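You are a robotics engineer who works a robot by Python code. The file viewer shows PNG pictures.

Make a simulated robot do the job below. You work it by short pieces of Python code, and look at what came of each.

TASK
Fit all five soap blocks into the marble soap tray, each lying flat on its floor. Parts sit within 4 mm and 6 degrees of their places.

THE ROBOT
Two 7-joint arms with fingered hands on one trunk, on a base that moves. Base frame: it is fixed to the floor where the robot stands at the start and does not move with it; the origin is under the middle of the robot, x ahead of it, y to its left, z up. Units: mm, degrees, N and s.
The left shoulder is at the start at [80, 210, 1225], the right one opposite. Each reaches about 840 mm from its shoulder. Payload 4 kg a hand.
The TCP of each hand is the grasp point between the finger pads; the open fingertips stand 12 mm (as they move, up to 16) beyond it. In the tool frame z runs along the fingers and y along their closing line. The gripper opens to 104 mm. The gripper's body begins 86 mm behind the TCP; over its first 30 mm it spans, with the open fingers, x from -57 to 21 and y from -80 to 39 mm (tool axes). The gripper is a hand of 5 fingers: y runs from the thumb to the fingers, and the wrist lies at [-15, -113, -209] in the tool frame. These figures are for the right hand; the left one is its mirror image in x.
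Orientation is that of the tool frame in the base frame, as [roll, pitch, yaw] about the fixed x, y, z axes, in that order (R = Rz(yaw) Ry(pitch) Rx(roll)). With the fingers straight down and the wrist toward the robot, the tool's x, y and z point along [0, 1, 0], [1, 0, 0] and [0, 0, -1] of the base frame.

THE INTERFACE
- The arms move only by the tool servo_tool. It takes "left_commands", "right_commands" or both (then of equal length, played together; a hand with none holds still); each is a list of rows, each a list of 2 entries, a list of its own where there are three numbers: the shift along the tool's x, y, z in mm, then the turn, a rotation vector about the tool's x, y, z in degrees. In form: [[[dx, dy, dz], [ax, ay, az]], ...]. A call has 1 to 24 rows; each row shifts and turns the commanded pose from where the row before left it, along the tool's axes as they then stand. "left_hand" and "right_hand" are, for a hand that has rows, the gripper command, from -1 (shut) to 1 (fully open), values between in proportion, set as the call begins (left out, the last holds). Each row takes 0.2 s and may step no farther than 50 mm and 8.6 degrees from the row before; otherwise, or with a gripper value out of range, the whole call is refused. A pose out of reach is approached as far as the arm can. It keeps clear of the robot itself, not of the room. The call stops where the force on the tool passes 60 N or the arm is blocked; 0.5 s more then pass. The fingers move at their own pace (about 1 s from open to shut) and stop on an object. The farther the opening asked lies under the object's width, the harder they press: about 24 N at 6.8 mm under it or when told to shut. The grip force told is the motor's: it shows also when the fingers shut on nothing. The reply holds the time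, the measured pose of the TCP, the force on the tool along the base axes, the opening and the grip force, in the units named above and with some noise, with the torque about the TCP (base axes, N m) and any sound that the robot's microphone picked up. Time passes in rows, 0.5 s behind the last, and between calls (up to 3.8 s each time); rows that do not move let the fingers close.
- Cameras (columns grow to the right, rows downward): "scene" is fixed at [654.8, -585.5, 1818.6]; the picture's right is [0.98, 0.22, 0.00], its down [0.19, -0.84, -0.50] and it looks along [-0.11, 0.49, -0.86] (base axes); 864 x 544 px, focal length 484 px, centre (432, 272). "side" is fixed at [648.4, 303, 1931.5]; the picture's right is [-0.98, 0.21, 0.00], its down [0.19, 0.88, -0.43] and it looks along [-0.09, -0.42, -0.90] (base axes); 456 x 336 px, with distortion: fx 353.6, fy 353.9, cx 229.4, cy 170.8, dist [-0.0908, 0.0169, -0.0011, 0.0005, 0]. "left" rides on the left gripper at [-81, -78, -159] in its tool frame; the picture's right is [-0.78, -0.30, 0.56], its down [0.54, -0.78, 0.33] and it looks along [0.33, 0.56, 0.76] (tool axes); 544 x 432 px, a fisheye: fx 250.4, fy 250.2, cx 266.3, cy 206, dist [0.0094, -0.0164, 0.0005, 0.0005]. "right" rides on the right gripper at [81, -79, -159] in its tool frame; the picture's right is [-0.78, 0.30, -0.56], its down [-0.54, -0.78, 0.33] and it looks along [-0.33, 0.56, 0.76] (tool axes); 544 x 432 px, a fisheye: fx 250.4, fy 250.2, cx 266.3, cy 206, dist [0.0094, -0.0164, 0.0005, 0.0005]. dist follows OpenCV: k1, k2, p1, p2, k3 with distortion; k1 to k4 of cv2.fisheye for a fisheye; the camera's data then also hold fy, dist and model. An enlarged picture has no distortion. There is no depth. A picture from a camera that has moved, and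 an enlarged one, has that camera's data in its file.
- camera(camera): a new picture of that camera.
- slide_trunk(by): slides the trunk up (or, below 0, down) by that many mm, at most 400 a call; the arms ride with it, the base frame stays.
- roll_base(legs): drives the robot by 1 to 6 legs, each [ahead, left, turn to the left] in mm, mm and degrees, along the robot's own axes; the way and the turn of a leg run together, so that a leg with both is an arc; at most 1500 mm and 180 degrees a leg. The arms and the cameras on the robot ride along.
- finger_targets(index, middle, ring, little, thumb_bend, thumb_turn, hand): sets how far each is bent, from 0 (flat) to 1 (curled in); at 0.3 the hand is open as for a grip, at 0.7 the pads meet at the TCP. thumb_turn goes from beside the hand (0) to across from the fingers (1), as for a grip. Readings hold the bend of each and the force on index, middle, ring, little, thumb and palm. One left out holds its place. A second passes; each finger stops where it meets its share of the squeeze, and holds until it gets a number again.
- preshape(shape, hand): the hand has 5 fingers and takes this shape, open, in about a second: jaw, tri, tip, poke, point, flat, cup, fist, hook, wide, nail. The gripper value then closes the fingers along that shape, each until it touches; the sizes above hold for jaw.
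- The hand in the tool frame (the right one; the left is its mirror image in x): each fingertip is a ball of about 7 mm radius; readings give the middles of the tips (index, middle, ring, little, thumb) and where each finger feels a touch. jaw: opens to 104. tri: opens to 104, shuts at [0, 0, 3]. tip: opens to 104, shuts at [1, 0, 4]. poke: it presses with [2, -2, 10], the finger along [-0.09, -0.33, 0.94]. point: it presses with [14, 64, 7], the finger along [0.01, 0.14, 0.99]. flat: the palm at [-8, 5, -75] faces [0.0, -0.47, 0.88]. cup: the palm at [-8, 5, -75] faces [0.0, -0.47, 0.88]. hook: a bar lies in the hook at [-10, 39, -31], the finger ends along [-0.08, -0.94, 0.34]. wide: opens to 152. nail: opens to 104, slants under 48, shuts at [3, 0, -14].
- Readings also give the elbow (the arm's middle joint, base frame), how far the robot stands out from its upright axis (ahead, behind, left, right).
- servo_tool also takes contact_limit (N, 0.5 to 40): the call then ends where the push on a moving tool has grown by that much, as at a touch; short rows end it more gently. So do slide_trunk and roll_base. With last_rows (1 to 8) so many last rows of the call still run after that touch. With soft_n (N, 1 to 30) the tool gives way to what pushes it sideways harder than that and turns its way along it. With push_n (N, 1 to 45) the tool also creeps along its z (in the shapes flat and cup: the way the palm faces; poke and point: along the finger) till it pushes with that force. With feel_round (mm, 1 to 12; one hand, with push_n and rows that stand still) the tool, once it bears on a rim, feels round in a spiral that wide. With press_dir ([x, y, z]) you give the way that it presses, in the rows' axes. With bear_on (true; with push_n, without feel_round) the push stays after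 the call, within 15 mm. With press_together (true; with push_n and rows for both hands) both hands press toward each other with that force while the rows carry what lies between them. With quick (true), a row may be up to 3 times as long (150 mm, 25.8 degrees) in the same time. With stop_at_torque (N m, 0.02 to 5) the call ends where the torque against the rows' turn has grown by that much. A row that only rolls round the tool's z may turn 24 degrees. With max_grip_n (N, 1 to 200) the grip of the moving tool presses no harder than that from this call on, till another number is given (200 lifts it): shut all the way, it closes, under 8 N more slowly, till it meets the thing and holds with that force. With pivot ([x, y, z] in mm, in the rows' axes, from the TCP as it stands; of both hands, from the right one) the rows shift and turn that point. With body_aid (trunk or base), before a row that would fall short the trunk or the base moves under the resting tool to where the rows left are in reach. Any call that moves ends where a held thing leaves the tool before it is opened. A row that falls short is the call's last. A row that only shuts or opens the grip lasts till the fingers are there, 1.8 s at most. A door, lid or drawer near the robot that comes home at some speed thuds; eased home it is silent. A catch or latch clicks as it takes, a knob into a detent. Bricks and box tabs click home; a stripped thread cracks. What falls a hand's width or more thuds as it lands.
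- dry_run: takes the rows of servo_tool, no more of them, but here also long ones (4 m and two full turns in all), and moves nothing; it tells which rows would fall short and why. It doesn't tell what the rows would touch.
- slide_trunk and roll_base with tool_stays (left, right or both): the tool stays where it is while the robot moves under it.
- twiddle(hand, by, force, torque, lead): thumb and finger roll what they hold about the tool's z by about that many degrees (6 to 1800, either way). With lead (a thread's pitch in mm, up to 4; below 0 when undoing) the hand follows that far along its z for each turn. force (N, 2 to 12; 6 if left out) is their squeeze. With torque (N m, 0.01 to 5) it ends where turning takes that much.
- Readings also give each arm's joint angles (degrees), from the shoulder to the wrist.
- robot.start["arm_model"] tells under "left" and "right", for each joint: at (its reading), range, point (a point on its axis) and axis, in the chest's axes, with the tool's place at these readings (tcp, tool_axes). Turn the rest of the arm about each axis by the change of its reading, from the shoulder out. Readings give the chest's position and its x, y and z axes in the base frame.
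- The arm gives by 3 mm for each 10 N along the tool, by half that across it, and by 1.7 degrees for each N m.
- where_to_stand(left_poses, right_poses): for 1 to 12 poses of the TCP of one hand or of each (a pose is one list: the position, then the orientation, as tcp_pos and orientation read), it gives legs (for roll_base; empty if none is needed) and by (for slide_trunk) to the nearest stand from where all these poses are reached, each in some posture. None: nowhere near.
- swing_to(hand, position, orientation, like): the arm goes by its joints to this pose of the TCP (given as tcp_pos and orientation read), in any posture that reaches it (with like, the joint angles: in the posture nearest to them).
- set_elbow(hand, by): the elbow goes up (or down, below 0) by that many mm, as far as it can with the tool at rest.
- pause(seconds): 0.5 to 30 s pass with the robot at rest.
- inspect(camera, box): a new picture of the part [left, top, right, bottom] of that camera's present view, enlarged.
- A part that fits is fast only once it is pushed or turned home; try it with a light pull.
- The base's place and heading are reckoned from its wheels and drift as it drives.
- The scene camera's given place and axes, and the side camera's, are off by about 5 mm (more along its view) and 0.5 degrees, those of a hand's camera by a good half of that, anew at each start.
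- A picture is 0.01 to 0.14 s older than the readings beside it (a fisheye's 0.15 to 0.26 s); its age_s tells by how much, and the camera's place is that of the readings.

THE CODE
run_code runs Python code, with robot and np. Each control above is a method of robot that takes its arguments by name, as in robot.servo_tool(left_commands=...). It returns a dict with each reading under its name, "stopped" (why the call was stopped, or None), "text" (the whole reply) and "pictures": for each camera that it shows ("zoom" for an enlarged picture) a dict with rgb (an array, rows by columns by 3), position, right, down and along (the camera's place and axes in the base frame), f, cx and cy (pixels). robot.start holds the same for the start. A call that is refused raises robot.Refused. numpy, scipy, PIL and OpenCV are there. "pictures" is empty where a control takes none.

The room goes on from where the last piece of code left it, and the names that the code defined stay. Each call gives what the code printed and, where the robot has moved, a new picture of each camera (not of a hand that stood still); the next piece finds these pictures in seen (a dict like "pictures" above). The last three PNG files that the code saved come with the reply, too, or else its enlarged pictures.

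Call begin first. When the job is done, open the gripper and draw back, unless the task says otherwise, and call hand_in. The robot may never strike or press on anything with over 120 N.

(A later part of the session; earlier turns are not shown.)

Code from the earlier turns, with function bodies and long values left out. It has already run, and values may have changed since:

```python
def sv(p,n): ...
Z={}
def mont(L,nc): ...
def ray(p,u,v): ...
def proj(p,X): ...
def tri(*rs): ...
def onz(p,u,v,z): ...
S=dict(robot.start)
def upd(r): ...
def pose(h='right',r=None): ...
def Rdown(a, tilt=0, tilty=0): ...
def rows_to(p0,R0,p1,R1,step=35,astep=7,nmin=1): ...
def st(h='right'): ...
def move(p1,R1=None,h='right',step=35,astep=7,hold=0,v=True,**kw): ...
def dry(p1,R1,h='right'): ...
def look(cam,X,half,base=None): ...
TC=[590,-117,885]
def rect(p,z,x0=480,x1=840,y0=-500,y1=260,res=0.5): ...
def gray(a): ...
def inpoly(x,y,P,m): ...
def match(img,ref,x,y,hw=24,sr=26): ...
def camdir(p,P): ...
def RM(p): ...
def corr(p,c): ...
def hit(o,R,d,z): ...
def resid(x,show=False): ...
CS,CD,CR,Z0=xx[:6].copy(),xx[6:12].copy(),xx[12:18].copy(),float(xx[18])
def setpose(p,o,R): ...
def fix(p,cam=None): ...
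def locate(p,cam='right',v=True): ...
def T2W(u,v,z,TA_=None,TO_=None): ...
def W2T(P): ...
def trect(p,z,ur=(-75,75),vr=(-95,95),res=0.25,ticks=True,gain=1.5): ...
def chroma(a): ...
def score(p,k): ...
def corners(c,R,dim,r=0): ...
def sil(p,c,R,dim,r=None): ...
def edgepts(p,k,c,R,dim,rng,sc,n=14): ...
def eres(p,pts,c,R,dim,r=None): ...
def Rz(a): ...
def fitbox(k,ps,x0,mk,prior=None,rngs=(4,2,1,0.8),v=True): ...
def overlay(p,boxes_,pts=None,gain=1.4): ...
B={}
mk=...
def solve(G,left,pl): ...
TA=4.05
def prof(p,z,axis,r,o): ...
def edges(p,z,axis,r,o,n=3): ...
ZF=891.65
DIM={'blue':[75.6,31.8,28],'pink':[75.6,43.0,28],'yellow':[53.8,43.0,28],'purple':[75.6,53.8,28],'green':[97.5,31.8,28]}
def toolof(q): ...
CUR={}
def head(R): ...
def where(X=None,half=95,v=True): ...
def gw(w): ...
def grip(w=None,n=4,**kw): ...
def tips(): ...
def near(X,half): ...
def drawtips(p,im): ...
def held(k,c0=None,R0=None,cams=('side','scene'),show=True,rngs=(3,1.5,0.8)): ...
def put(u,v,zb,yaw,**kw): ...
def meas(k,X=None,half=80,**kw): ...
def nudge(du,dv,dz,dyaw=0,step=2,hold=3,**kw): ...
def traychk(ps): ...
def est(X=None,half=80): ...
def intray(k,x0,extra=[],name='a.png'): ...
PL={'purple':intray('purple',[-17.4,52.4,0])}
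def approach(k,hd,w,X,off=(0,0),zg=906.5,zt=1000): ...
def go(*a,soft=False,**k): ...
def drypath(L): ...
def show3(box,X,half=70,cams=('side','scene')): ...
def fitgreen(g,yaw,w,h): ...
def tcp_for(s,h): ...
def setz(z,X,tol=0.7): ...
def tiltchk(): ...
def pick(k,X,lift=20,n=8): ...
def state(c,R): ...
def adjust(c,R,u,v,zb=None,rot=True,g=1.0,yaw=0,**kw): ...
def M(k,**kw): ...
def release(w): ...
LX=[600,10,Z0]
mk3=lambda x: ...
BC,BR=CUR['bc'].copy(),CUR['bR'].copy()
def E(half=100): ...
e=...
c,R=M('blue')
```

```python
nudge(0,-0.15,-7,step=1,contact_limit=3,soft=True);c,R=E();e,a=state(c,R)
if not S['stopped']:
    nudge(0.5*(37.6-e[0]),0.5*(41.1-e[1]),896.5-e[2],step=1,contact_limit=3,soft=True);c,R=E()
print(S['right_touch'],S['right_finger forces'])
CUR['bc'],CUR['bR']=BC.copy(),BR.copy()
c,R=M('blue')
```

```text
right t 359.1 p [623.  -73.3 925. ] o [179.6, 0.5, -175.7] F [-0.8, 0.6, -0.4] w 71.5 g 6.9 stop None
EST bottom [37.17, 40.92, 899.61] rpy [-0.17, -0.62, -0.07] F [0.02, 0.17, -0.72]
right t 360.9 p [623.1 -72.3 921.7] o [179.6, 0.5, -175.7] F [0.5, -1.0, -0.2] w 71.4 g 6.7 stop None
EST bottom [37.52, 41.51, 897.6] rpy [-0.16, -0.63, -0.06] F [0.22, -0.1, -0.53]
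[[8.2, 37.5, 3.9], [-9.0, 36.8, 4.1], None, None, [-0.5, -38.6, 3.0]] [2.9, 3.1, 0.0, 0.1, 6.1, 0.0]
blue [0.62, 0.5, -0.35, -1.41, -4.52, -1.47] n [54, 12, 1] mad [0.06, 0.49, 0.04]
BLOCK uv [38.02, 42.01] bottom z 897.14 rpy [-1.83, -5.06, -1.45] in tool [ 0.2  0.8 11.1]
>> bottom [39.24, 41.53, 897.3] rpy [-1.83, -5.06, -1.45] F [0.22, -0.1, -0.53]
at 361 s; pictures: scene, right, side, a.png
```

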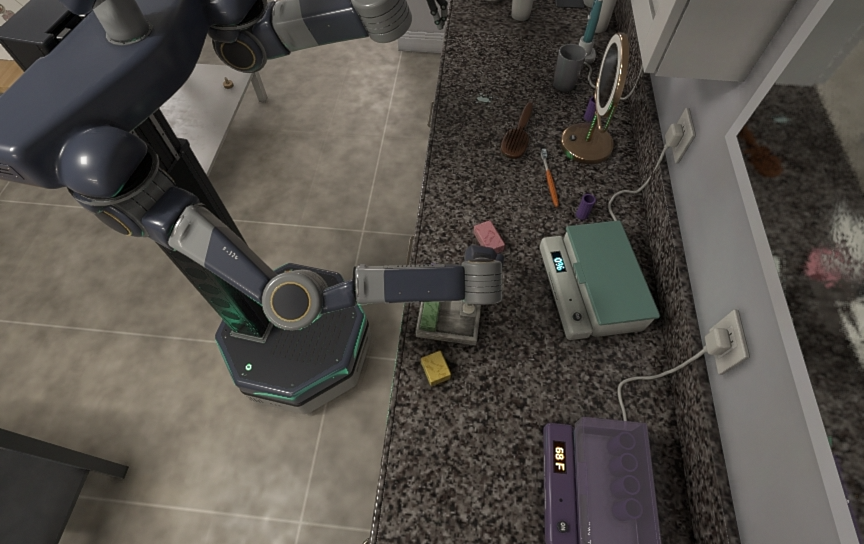

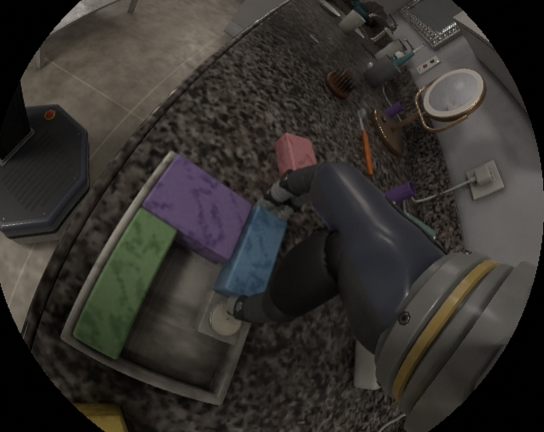

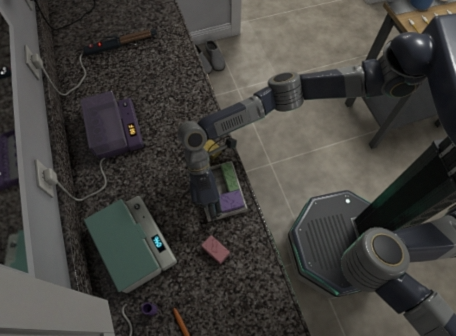

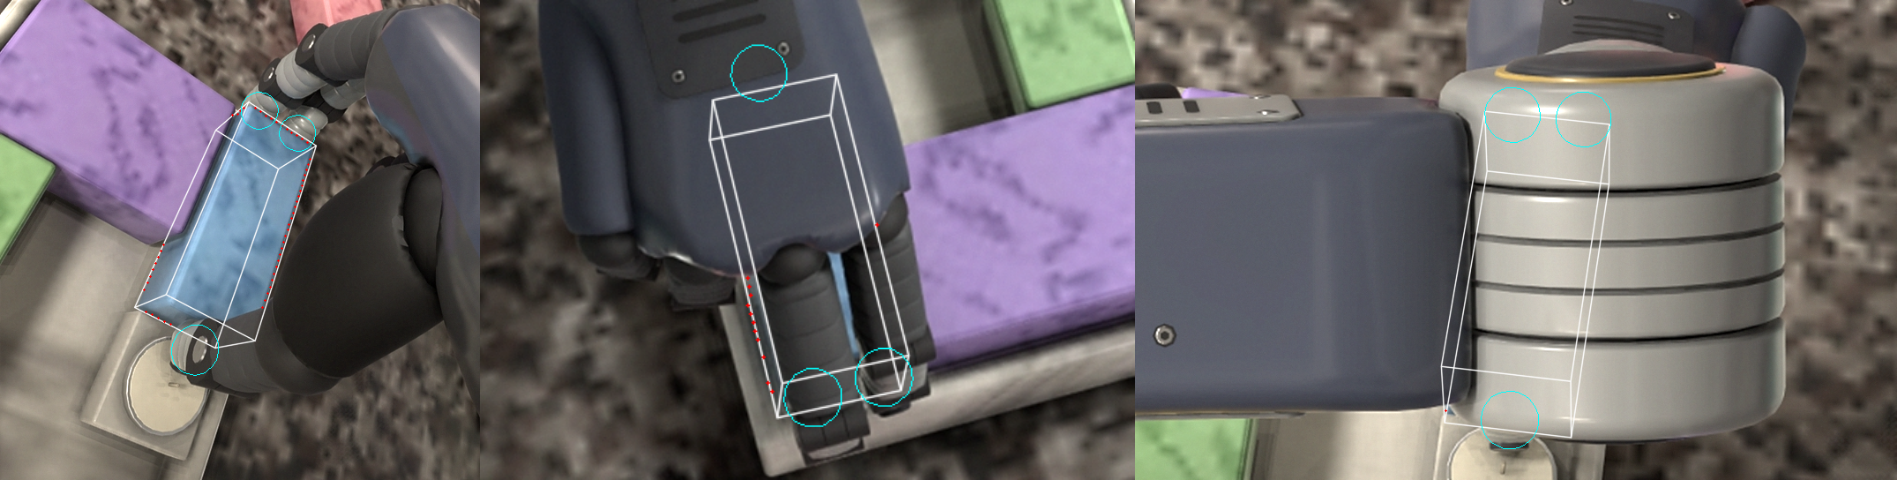

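```python
nudge(0.2,-0.1,-0.8,step=0.5,contact_limit=3,soft=True)
release(82)
go(CUR['p']+[0,0,70],step=8)
go([630,-230,1010],Rdown(20),hold=3,step=20,astep=6)
where([680,-130,Z0],100)
PL['blue']=intray('blue',[37.5,41.1,90])
PL['purple']=intray('purple',PL['purple'][:3],name='b.png')
a=fix(look('scene',TC,100));d=fix(look('side',TC,100));traychk([a,d,CUR['q']])
```

```text
right t 362.1 p [624.6 -73.8 921.4] o [179.6, 0.5, -175.7] F [-1.0, 1.1, 1.6] w 72.5 g 7.2 stop None
right t 364.7 p [624.3 -73.8 921.5] o [179.6, 0.5, -175.7] F [-0.1, -0.3, 0.7] w 84.4 g 0.0 stop None
[[8.9, 48.8, 3.3], [-9.0, 48.3, 4.0]] [0.4, -49.1, 3.1] [0.0, 0.1, 0.1, 0.1, 0.1, 0.0]
right t 367.0 p [622.8 -74.8 990.6] o [179.5, 0.3, -175.7] F [0.6, 0.4, -0.8] w 83.0 g 0.1 stop None
right t 370.3 p [ 628.1 -230.  1009.5] o [-180.0, -0.1, 110.0] F [-0.8, -0.5, 0.7] w 83.0 g 0.0 stop None
locate 223 res 0.012 shift [-0.8  0.3 -1.8]
TCP [ 628.2 -230.3 1009.9] head 19.96 z axis [-0.04, 0.15] read [ 628.1 -230.  1009.5]
blue [37.74, 40.66, 89.81, -0.29] n [60, 80, 64] mad [0.05, 0.11, 0.11]
purple [-17.56, 52.38, -0.13, -0.52] n [93, 59, 87] mad [0.08, 0.1, 0.06]
scene near [(-65.9, -8)] [(-63.5, 192)] far [(62.45, -109)] [(62.45, -99)] +v [(87.05, -116)] -v [(-82.65, -23)]
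side near [(-63.6, 104)] [(-60.4, -108)] far [(63.0, -60)] [(63.05, -66)] +v [(87.25, -10)] -v [(-81.7, 84)]
right near [(-63.75, 171)] [] far [(61.95, -95)] [(61.95, -92)] +v [(87.1, -106)] -v [(-82.2, 117)]
at 370 s; pictures: scene, right, side, a.png, b.png
```

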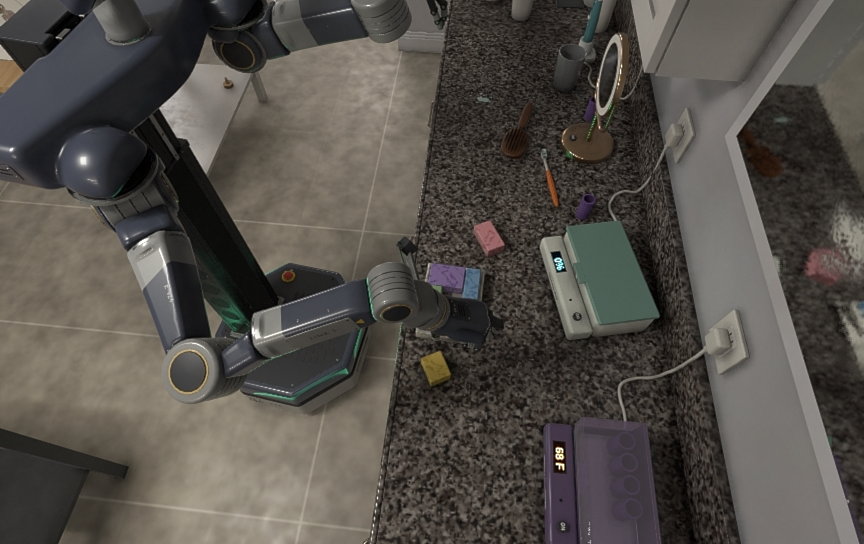

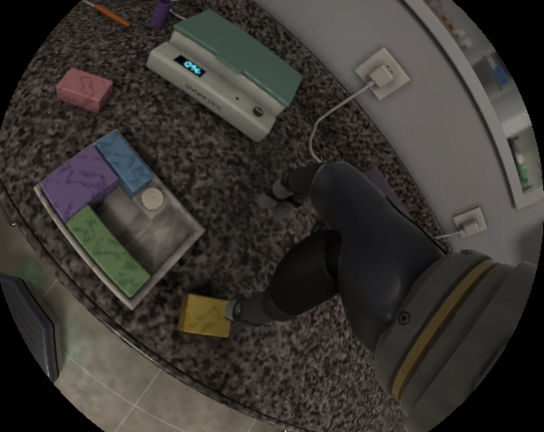

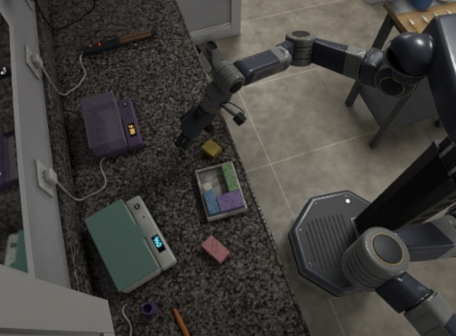

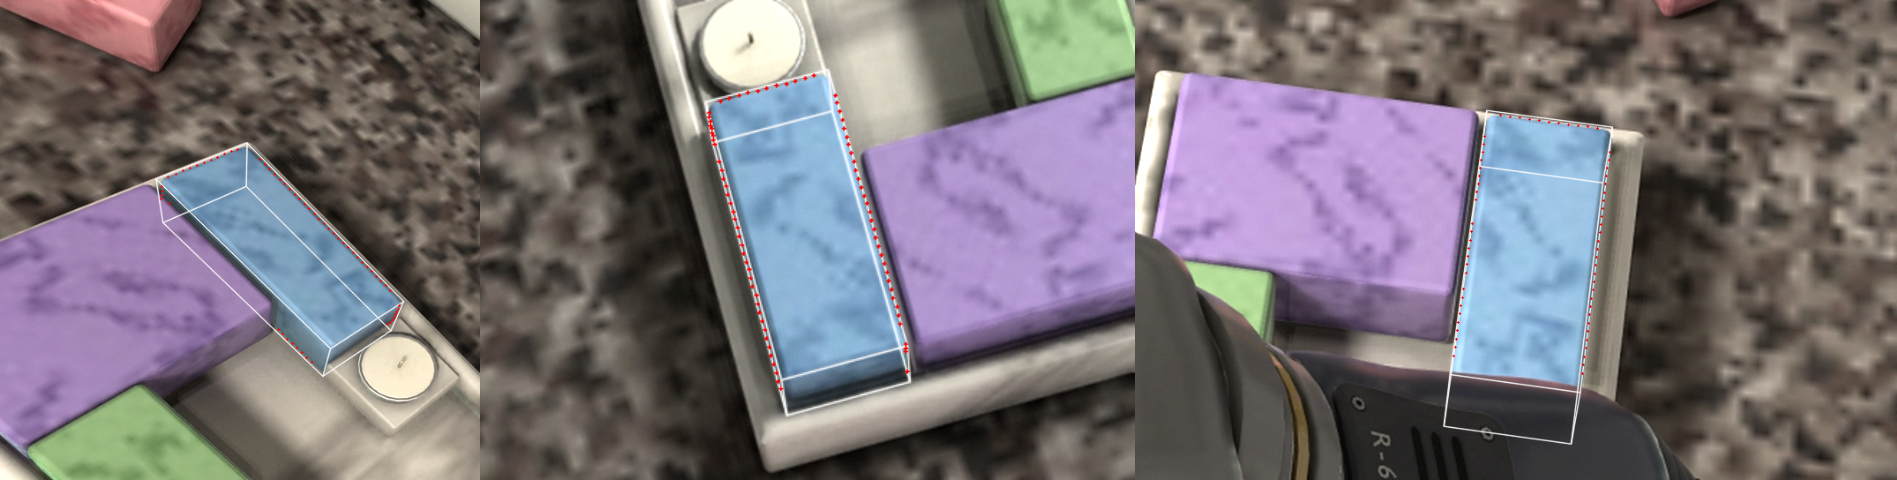

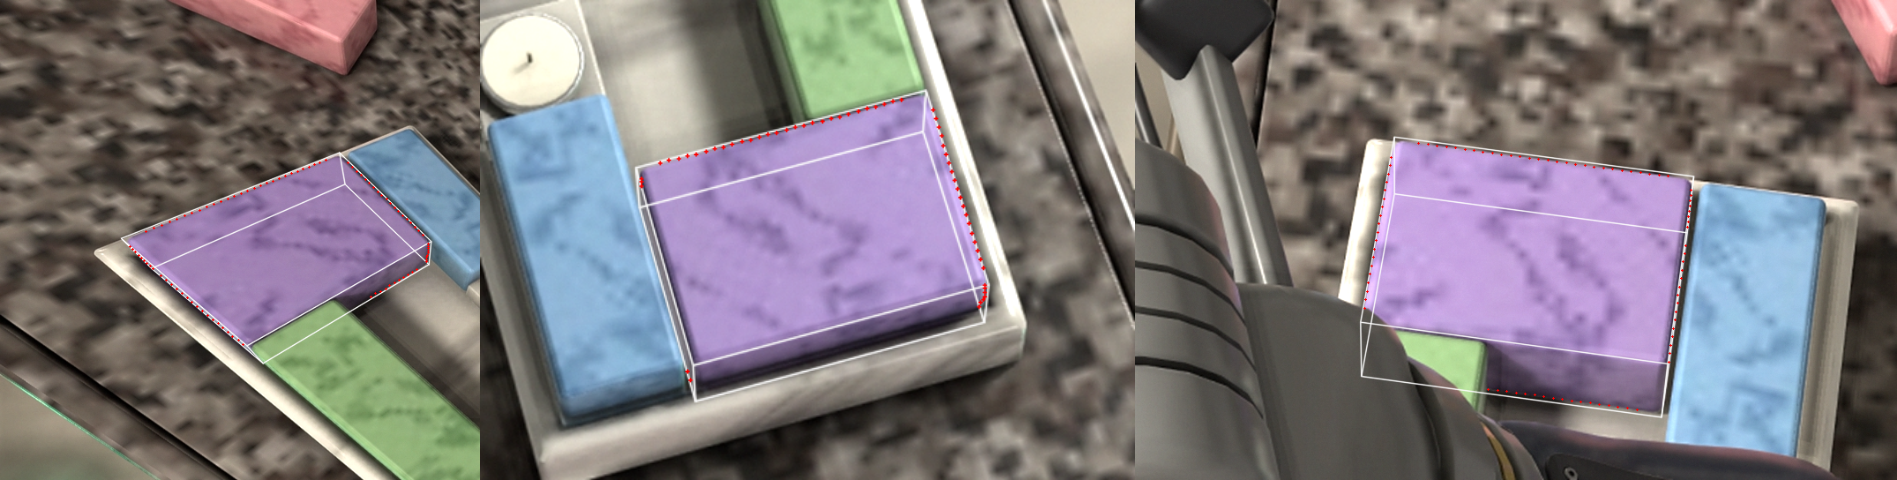

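```python
b=B['pink'];print(b)
drypath([([b[0],b[1],975],Rdown(b[2]+90)),([b[0],b[1],904],Rdown(b[2]+90)),([b[0],b[1],960],Rdown(b[2]+90)),(T2W(15,-52,960),Rdown(94)),(T2W(15,-52,915),Rdown(94))])
PX=[620,140,Z0]
approach('pink',b[2]+90,58,PX,off=(1.2,0),zg=903.8,zt=980)
setz(903.8,PX)
z=near([b[0],b[1],894],60)
print(fitbox('pink',[fix(Z['pink'],'scene'),fix(Z['pinks'],'side'),z],b,mk,rngs=(1.5,1,0.8))[0])
```

```text
[640.5  66.8 -54.5  75.6  43.2  28.2]
[3, 4, 5, 8, 9] every row is in reach
every row is in reach
right t 373.2 p [639.9  69.4 979.6] o [-179.5, 0.4, 125.3] F [0.8, -0.1, 0.0] w 58.7 g 0.0 stop None
right t 374.4 p [639.8  66.8 934.7] o [-179.5, 0.4, 125.3] F [0.6, 0.3, 0.1] w 58.7 g 0.0 stop None
locate 147 res 0.011 shift [1.3 0.3 0.2]
TCP [640.5  67.3 934.3] head 35.33 z axis [-0.12, -0.54] read [639.8  66.8 934.7]
right t 376.2 p [640.3  68.7 903.6] o [179.9, -0.2, 125.9] F [1.3, -0.2, -0.2] w 58.7 g 0.0 stop None
locate 148 res 0.01 shift [ 0.5  1.  -1.4]
TCP [640.   69.2 903.5] head 35.83 z axis [-0.05, 0.39] read [640.3  68.7 903.6]
[[664.2  97.9 899.5]
 [674.   82.9 899.4]
 [609.1  47.8 900.6]] want [639.8  67.8   0. ]
TCP [640.   69.2 903.5]
pink [640.68, 67.14, -54.35, 75.66, 42.54, 27.78] n [104, 101, 57] mad [0.04, 0.32, 0.05]
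[640.7  67.1 -54.4  75.7  42.5  27.8]
at 376 s; pictures: scene, right, side, a.png
```

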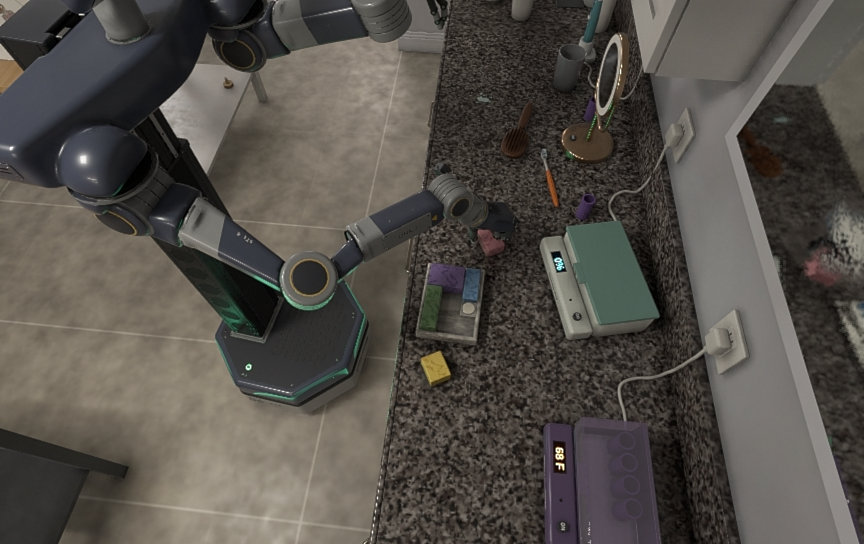

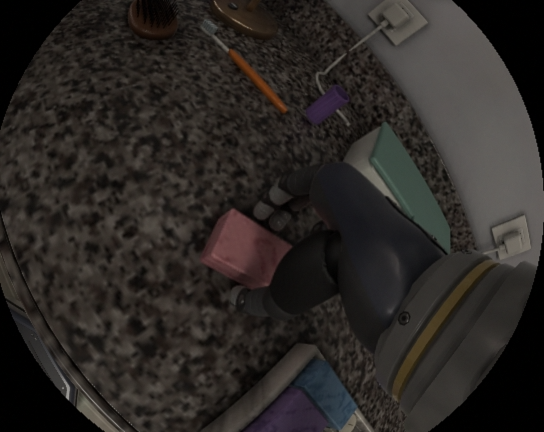

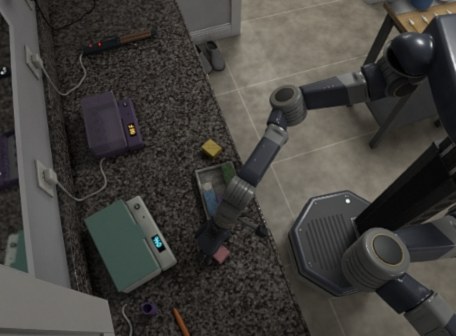

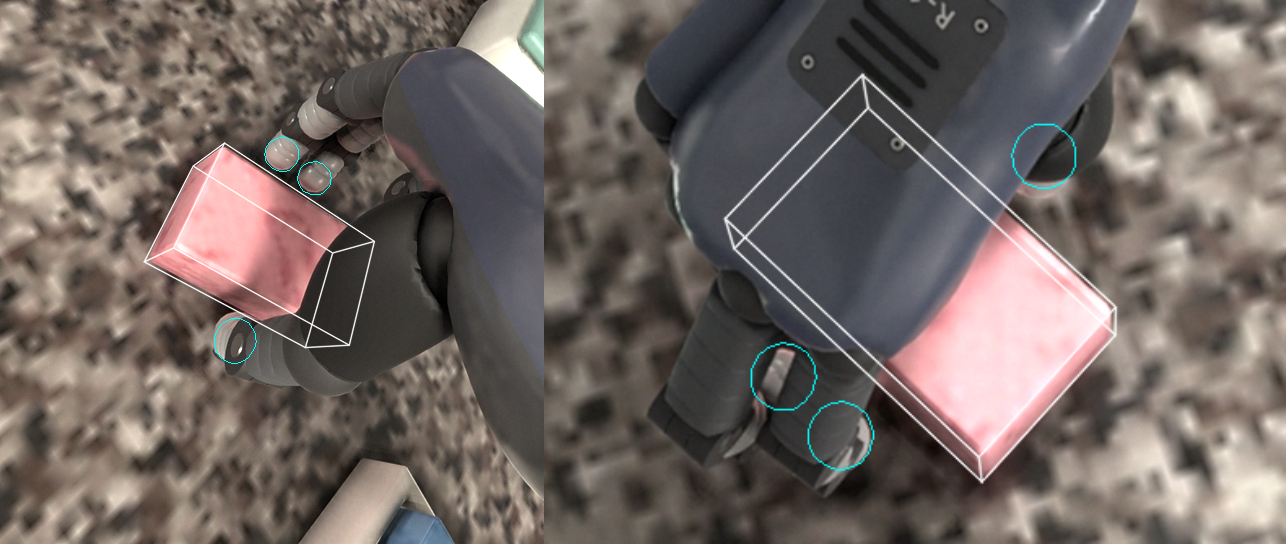

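```python
DIM['pink']=[75.6,42.7,27.8]
c,R=pick('pink',PX,lift=12,n=10)
```

```text
right t 379.0 p [640.5  68.6 903.7] o [179.9, -0.2, 125.9] F [0.1, -0.2, -0.5] w 35.7 g 10.0 stop None
[[8.6, 24.3, 3.6], [-8.4, 24.2, 4.1]] [-0.1, -29.0, 3.0] [5.2, 5.0, 0.1, 0.0, 10.1, 0.0]
[[9.3, 19.5, 3.4], [-8.8, 17.8, 4.4], None, None, [-0.1, -24.3, 2.9]]
right t 380.3 p [639.8  68.4 914.9] o [179.9, -0.2, 125.9] F [-0.4, -0.3, -1.2] w 35.7 g 9.9 stop None
locate 147 res 0.013 shift [ 0.7 -0.8  0.7]
TCP [641.   68.7 914.9] head 35.83 z axis [-0.02, 0.35] read [639.8  68.4 914.9]
pink [0.1, 0.43, -0.87, 0.46, -0.98, 0.74] n [50, 27, 26] mad [0.05, 0.13, 0.11]
BLOCK uv [63.49, 180.18] bottom z 890.84 rpy [0.2, 1.06, -147.83] in tool [-1.  -1.2 10.1]
at 380 s; pictures: scene, right, side, a.png
```

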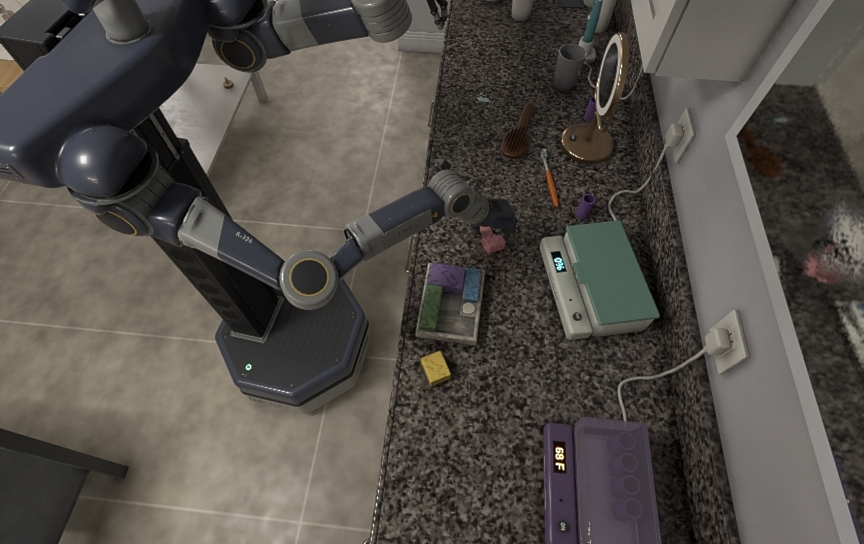

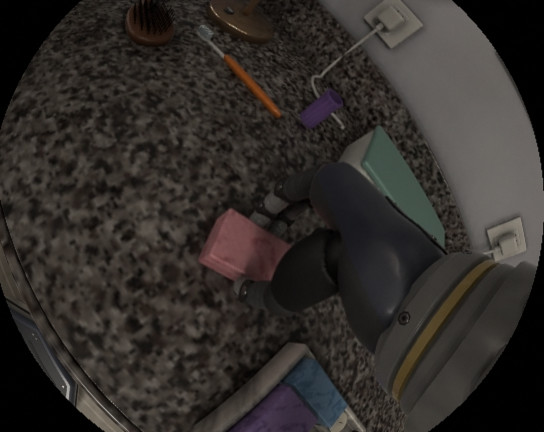

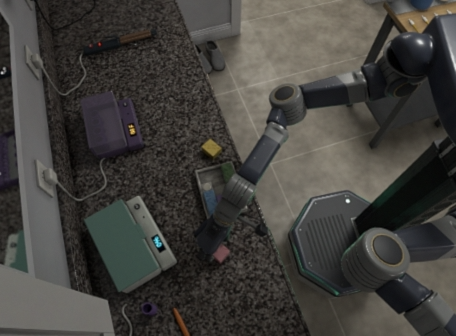

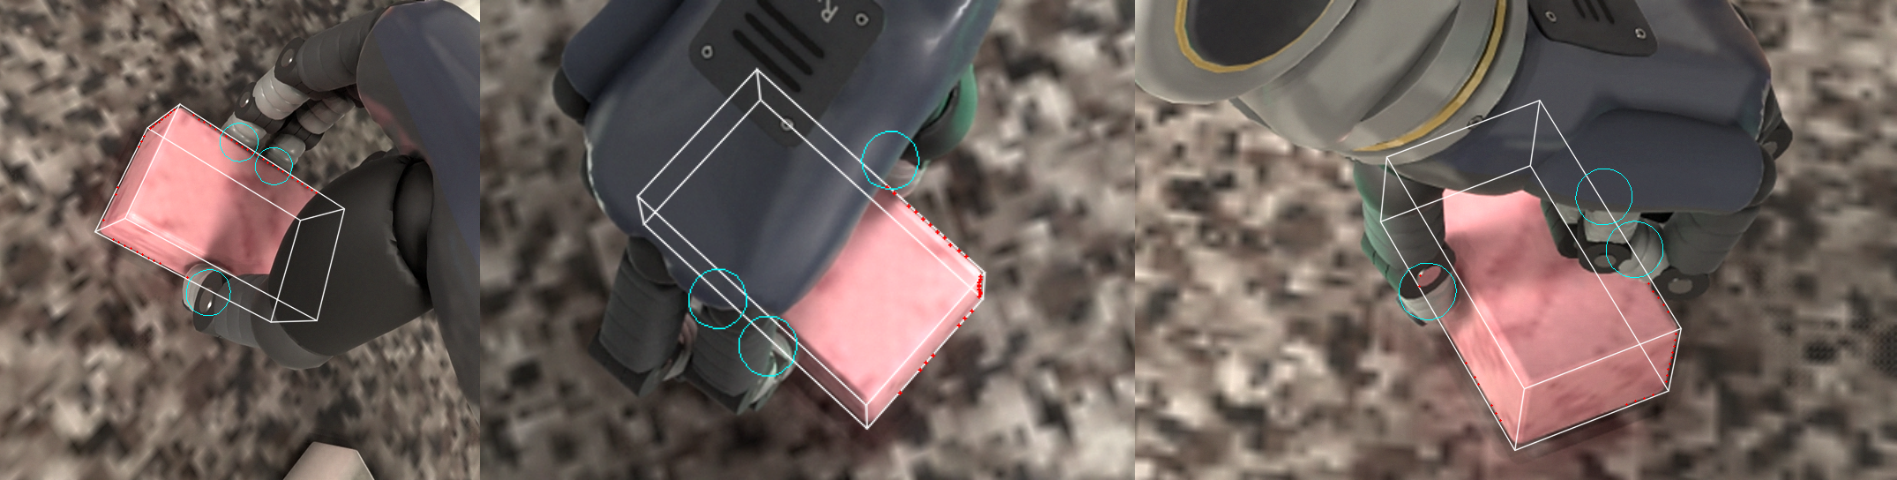

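```python
go(CUR['p']+[0,0,50],step=10)
put(15.3,-52.2,942,0,step=15,astep=5)
put(15.3,-52.2,925,0,step=6,hold=3)
LX=[600,-90,Z0]
where(LX,110)
c,R=M('pink')
```

```text
right t 382.0 p [638.3  69.5 965. ] o [179.9, -0.2, 125.9] F [-1.1, 0.8, -1.3] w 35.9 g 10.3 stop None
right t 385.6 p [ 605.1 -166.7  966.2] o [-179.2, -0.3, -176.3] F [-0.4, 0.4, -0.4] w 35.9 g 10.1 stop None
right t 386.9 p [ 605.6 -167.8  949.1] o [-179.2, -0.5, -176.4] F [-0.3, -0.2, -0.7] w 35.9 g 10.2 stop None
locate 244 res 0.02 shift [0.7 0.2 0.5]
TCP [ 607.1 -167.2  949. ] head 93.56 z axis [-0.42, -0.82] read [ 605.6 -167.8  949.1]
pink [-0.29, -0.04, 0.1, 0.17, -0.86, -0.98] n [61, 47, 0] mad [0.05, 0.04, None]
BLOCK uv [14.14, -52.63] bottom z 925.05 rpy [0.21, -0.88, -1.08] in tool [-0.7 -1.2 10. ]
>> bottom [14.35, -52.58, 925.15] rpy [0.21, -0.88, -1.08] F [0.24, 0.1, -0.84]
at 387 s; pictures: scene, right, side, a.png
```

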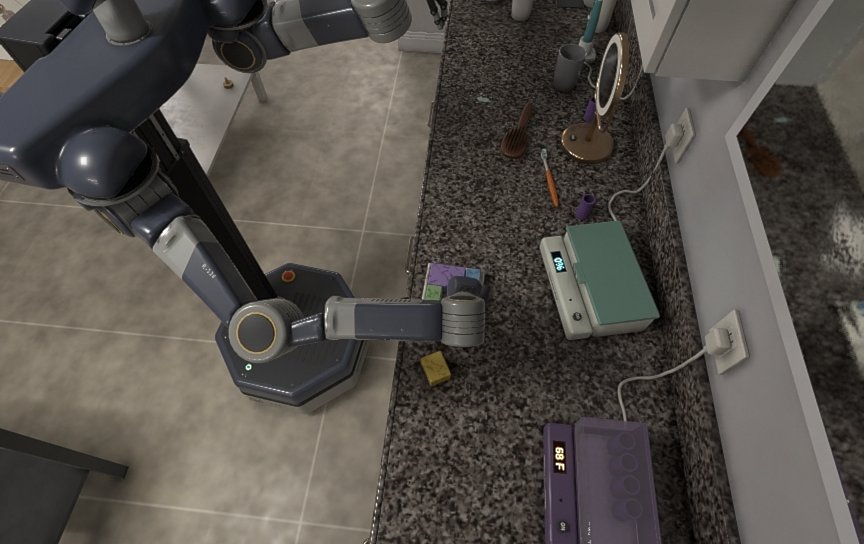

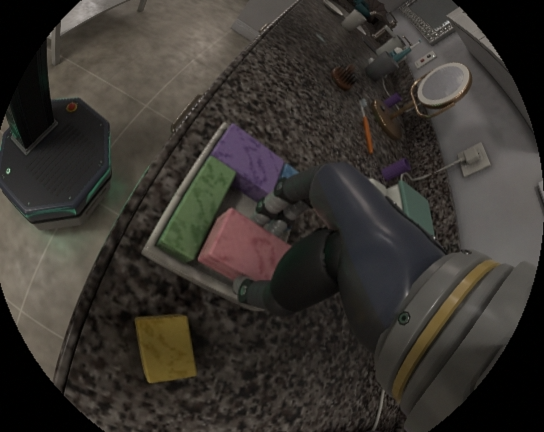

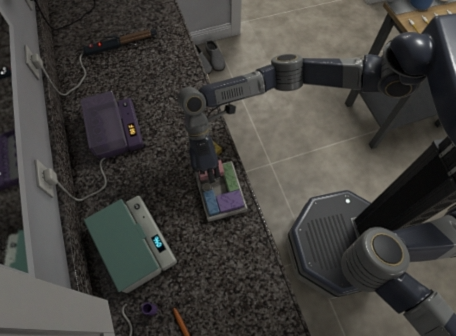

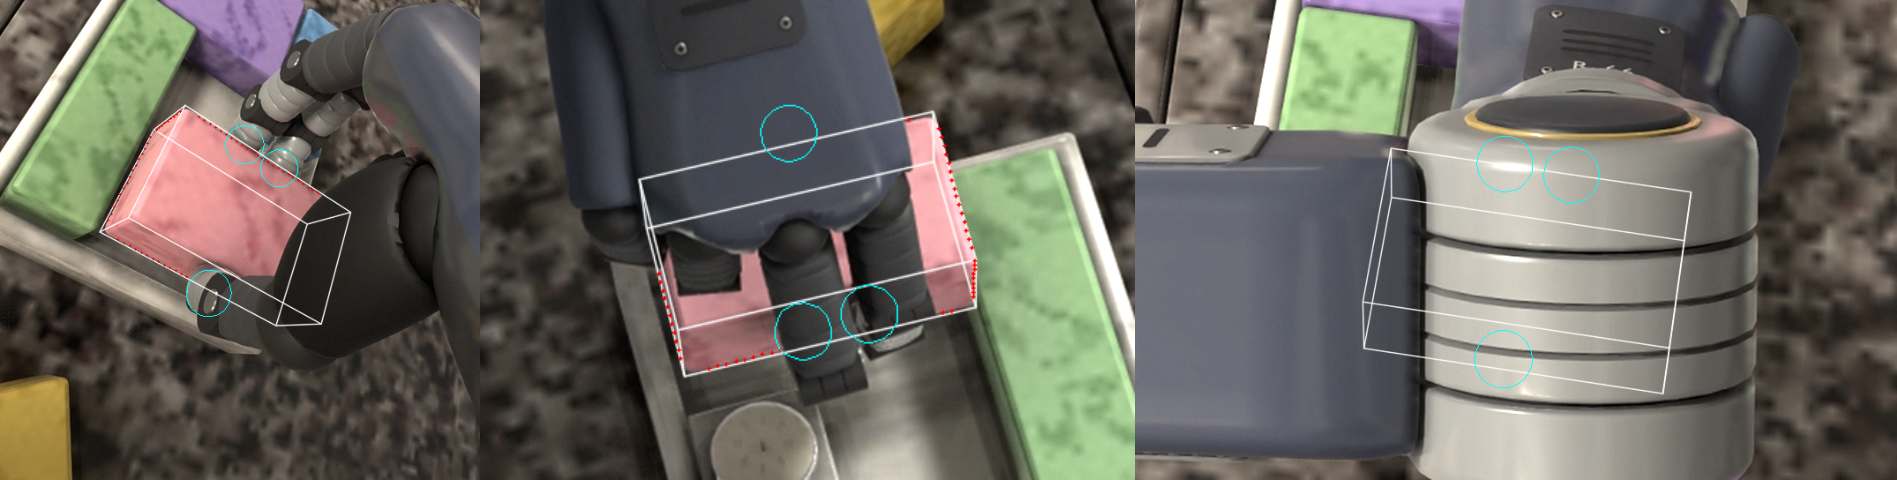

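```python
adjust(c,R,15.3,-52.2,922.5,g=0.7);c,R=M('pink')
BC,BR=CUR['bc'].copy(),CUR['bR'].copy()
e,a=state(c,R);assert abs(e[0]-15.3)<1.3
adjust(c,R,15.3,-52.2,908.5,g=0.6,rot=abs(a[2])>0.4,contact_limit=3);E();c,R=M('pink')
```

```text
right t 388.0 p [ 605.5 -167.4  944.6] o [-179.2, -1.1, -176.0] F [0.0, 0.2, -0.7] w 37.3 g 10.5 stop None
pink [0.54, -0.01, -0.19, -0.67, 2.46, 0.77] n [62, 48, 0] mad [0.04, 0.08, None]
BLOCK uv [15.4, -52.44] bottom z 921.52 rpy [-0.39, 2.22, 0.19] in tool [-1.3 -1.2 10.2]
>> bottom [14.87, -52.54, 921.64] rpy [-0.39, 2.22, 0.19] F [0.05, 0.18, -0.87]
right t 390.2 p [ 606.4 -165.9  933.1] o [-179.1, -1.2, -175.6] F [0.4, -0.3, -1.6] w 35.0 g 9.9 stop None
EST bottom [15.76, -51.9, 909.3] rpy [-0.42, 2.31, 0.5] F [0.2, 0.03, -1.2]
pink [-0.63, -0.0, -0.19, 1.29, -1.7, -0.89] n [61, 48, 0] mad [0.08, 0.09, None]
BLOCK uv [15.7, -51.74] bottom z 908.98 rpy [0.75, 0.52, -0.36] in tool [-0.6 -1.2 10.4]
>> bottom [15.57, -51.56, 909.08] rpy [0.75, 0.52, -0.36] F [0.2, 0.03, -1.2]
at 390 s; pictures: scene, right, side, a.png
```

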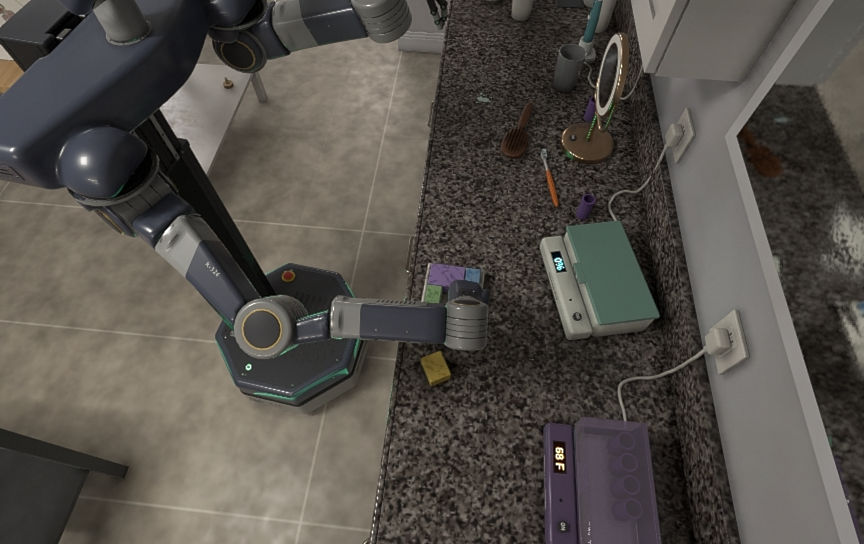

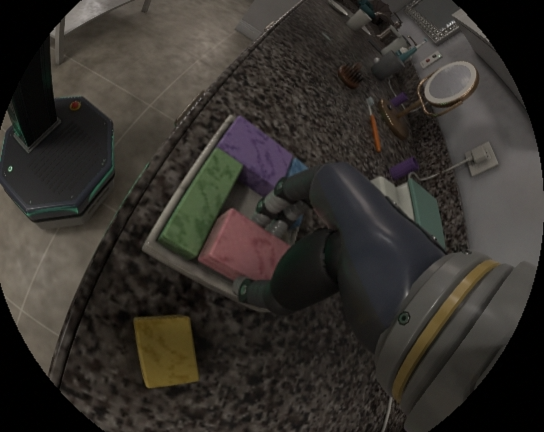

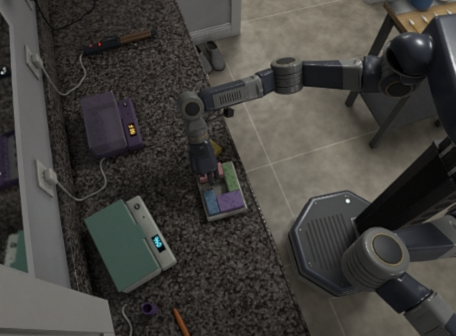

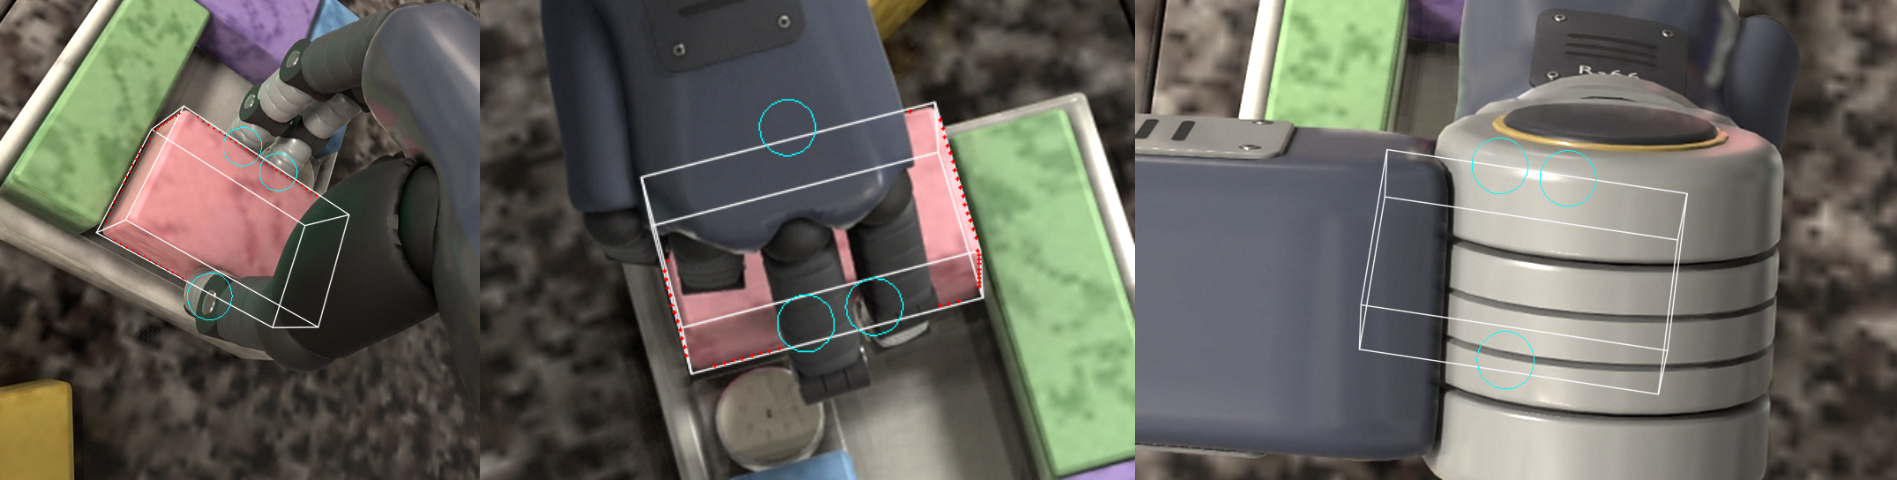

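```python
BC,BR=CUR['bc'].copy(),CUR['bR'].copy()
nudge(0,-0.35,-1.5,step=1);E();c,R=M('pink');e,a=state(c,R)
for i in range(3):
    if abs(e[1]+52.2)<0.4 and abs(e[0]-15.3)<0.9: break
    nudge(0.5*(15.3-e[0]),0.5*(-52.2-e[1]),0,v=False);c,R=M('pink');e,a=state(c,R)
BC,BR=CUR['bc'].copy(),CUR['bR'].copy()
nudge(0,0,900-e[2],step=1,contact_limit=3,soft=True);c,R=E();M('pink')
```

```text
right t 391.3 p [ 605.7 -167.9  932.4] o [-179.1, -1.2, -175.6] F [0.2, 0.1, -0.3] w 35.0 g 10.0 stop None
EST bottom [15.19, -52.69, 908.02] rpy [0.75, 0.54, -0.36] F [0.07, -0.06, -0.72]
pink [0.15, 0.01, 0.08, 0.51, -0.11, 0.05] n [62, 47, 0] mad [0.07, 0.12, None]
BLOCK uv [15.46, -52.89] bottom z 908.01 rpy [1.25, 0.4, -0.31] in tool [-0.8 -1.2 10.3]
>> bottom [15.37, -52.58, 908.11] rpy [1.25, 0.4, -0.31] F [0.07, -0.06, -0.72]
right t 393.9 p [ 605.1 -166.4  923.7] o [-179.1, -1.2, -175.6] F [0.4, 0.5, -0.6] w 35.0 g 9.8 stop None
EST bottom [14.54, -52.06, 899.31] rpy [1.24, 0.39, -0.31] F [-0.15, -0.13, -1.23]
pink [0.33, -0.5, 0.86, -2.11, 0.45, 0.96] n [46, 40, 0] mad [0.06, 0.06, None]
BLOCK uv [14.93, -52.89] bottom z 900.08 rpy [-0.83, 0.99, 0.62] in tool [-1.1 -1.7  9.5]
>> bottom [14.69, -53.09, 900.18] rpy [-0.83, 0.99, 0.62] F [-0.15, -0.13, -1.23]
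at 394 s; pictures: scene, right, side, a.png
```

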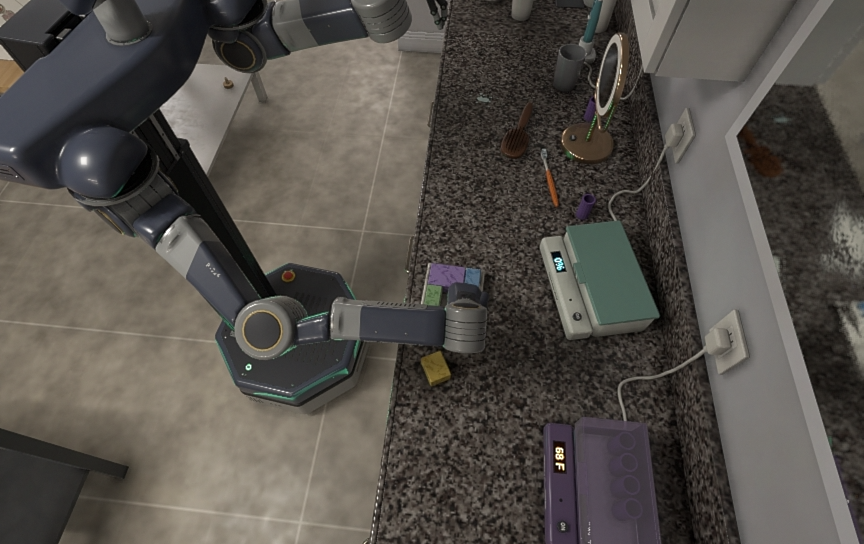

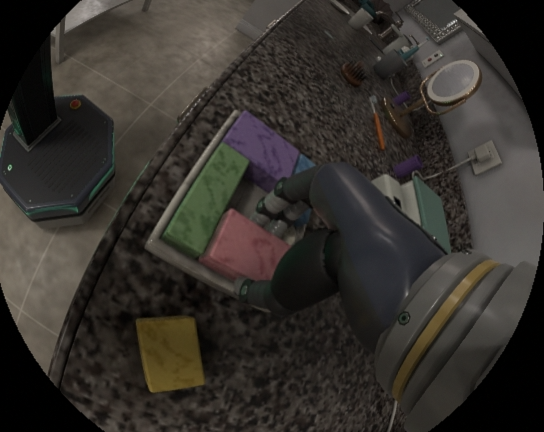

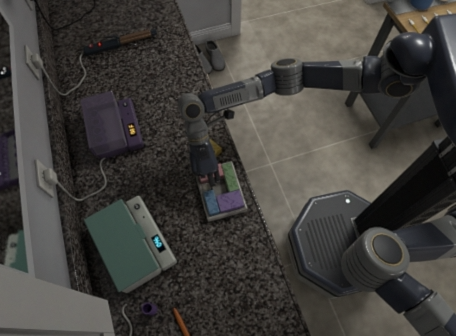

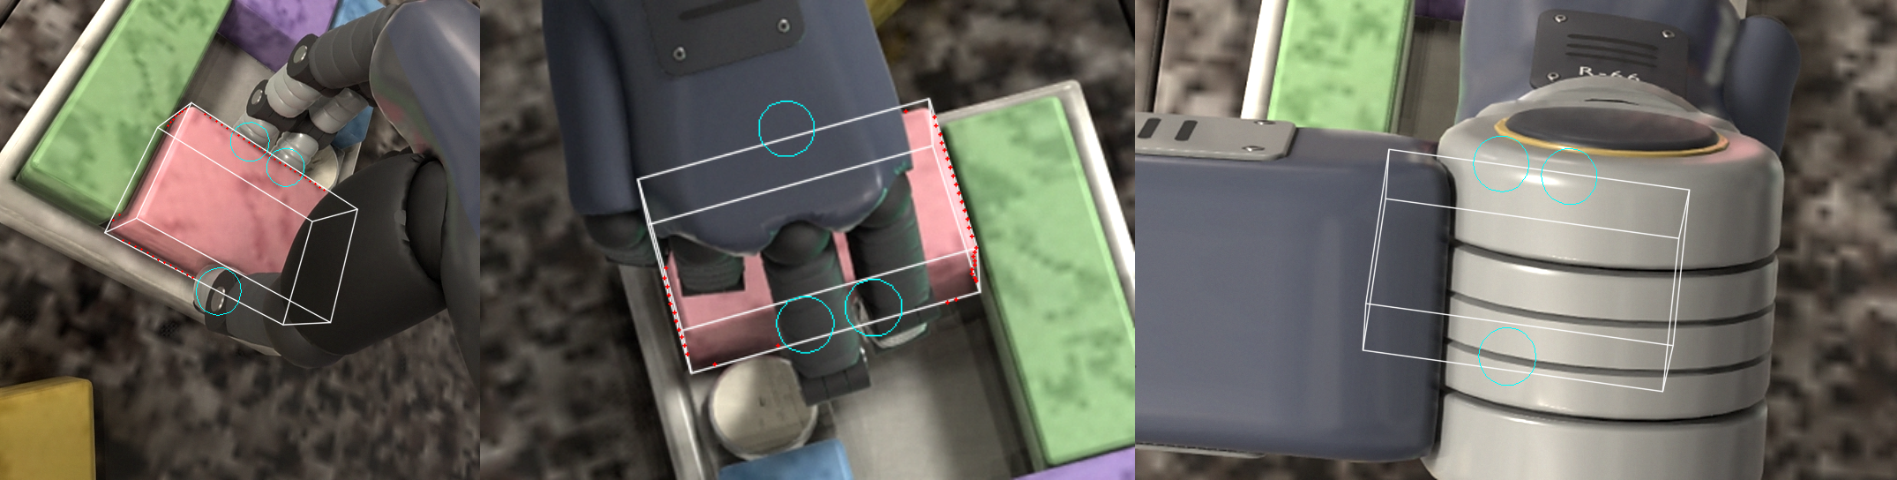

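```python
nudge(0.8,0,-3.6,step=0.6,contact_limit=2.5,soft=True);E()
release(49)
go(CUR['p']+[0,0,70],step=8)
go([650,-300,1010],Rdown(10),hold=3,step=20,astep=6,right_hand=gw(58))
where([680,-160,Z0],100)
PL['pink']=intray('pink',[15.3,-52.2,0])
PL['green']=intray('green',PL['green'][:3],name='b.png')
a=fix(look('scene',TC,100));d=fix(look('side',TC,100));traychk([a,d,CUR['q']])
```

```text
right t 396.1 p [ 606.7 -166.1  920.1] o [-179.1, -1.2, -175.6] F [0.0, -0.2, -0.6] w 35.4 g 10.0 stop None
EST bottom [15.75, -52.34, 896.04] rpy [1.26, 0.39, -0.29] F [-0.02, -0.1, -0.6]
right t 399.3 p [ 606.5 -168.6  920.8] o [-179.2, -1.2, -175.7] F [-2.1, -2.9, 4.3] w 49.2 g 0.0 stop None
[[8.4, 32.1, 4.0], [-8.0, 30.5, 3.6]] [0.8, -32.5, 3.5] [0.0, 4.7, 0.0, 0.0, 0.0, 0.0]
right t 401.8 p [ 607.5 -167.5  990. ] o [-179.1, -1.2, -175.7] F [-0.2, 0.8, 0.0] w 49.3 g 0.1 stop None
right t 405.7 p [ 647.8 -299.2 1010.4] o [-179.9, -0.1, 99.8] F [-0.1, -0.5, 0.5] w 56.5 g 0.1 stop None
locate 252 res 0.015 shift [ 0.4 -0.3 -0.9]
TCP [ 647.4 -298.6 1010.7] head 9.81 z axis [-0.17, 0.13] read [ 647.8 -299.2 1010.4]
pink [15.99, -52.81, -0.04, -0.51] n [104, 89, 63] mad [0.2, 0.17, 0.05]
green [-40.07, -23.6, 89.84, -0.53] n [114, 64, 69] mad [0.15, 0.09, 0.44]
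scene near [(-60.6, -5)] [(-63.5, 191)] far [(62.5, -111)] [(62.5, -99)] +v [(87.05, -113)] -v [(-87.6, 2)]
side near [(-63.55, 103)] [(-60.35, -107)] far [(63.0, -60)] [(63.05, -65)] +v [(87.3, -10)] -v [(-81.7, 82)]
right near [(-63.6, 106)] [] far [(62.05, -80)] [(62.05, -83)] +v [(88.75, -39)] -v [(-82.9, 47)]
at 406 s; pictures: scene, right, side, a.png, b.png
```

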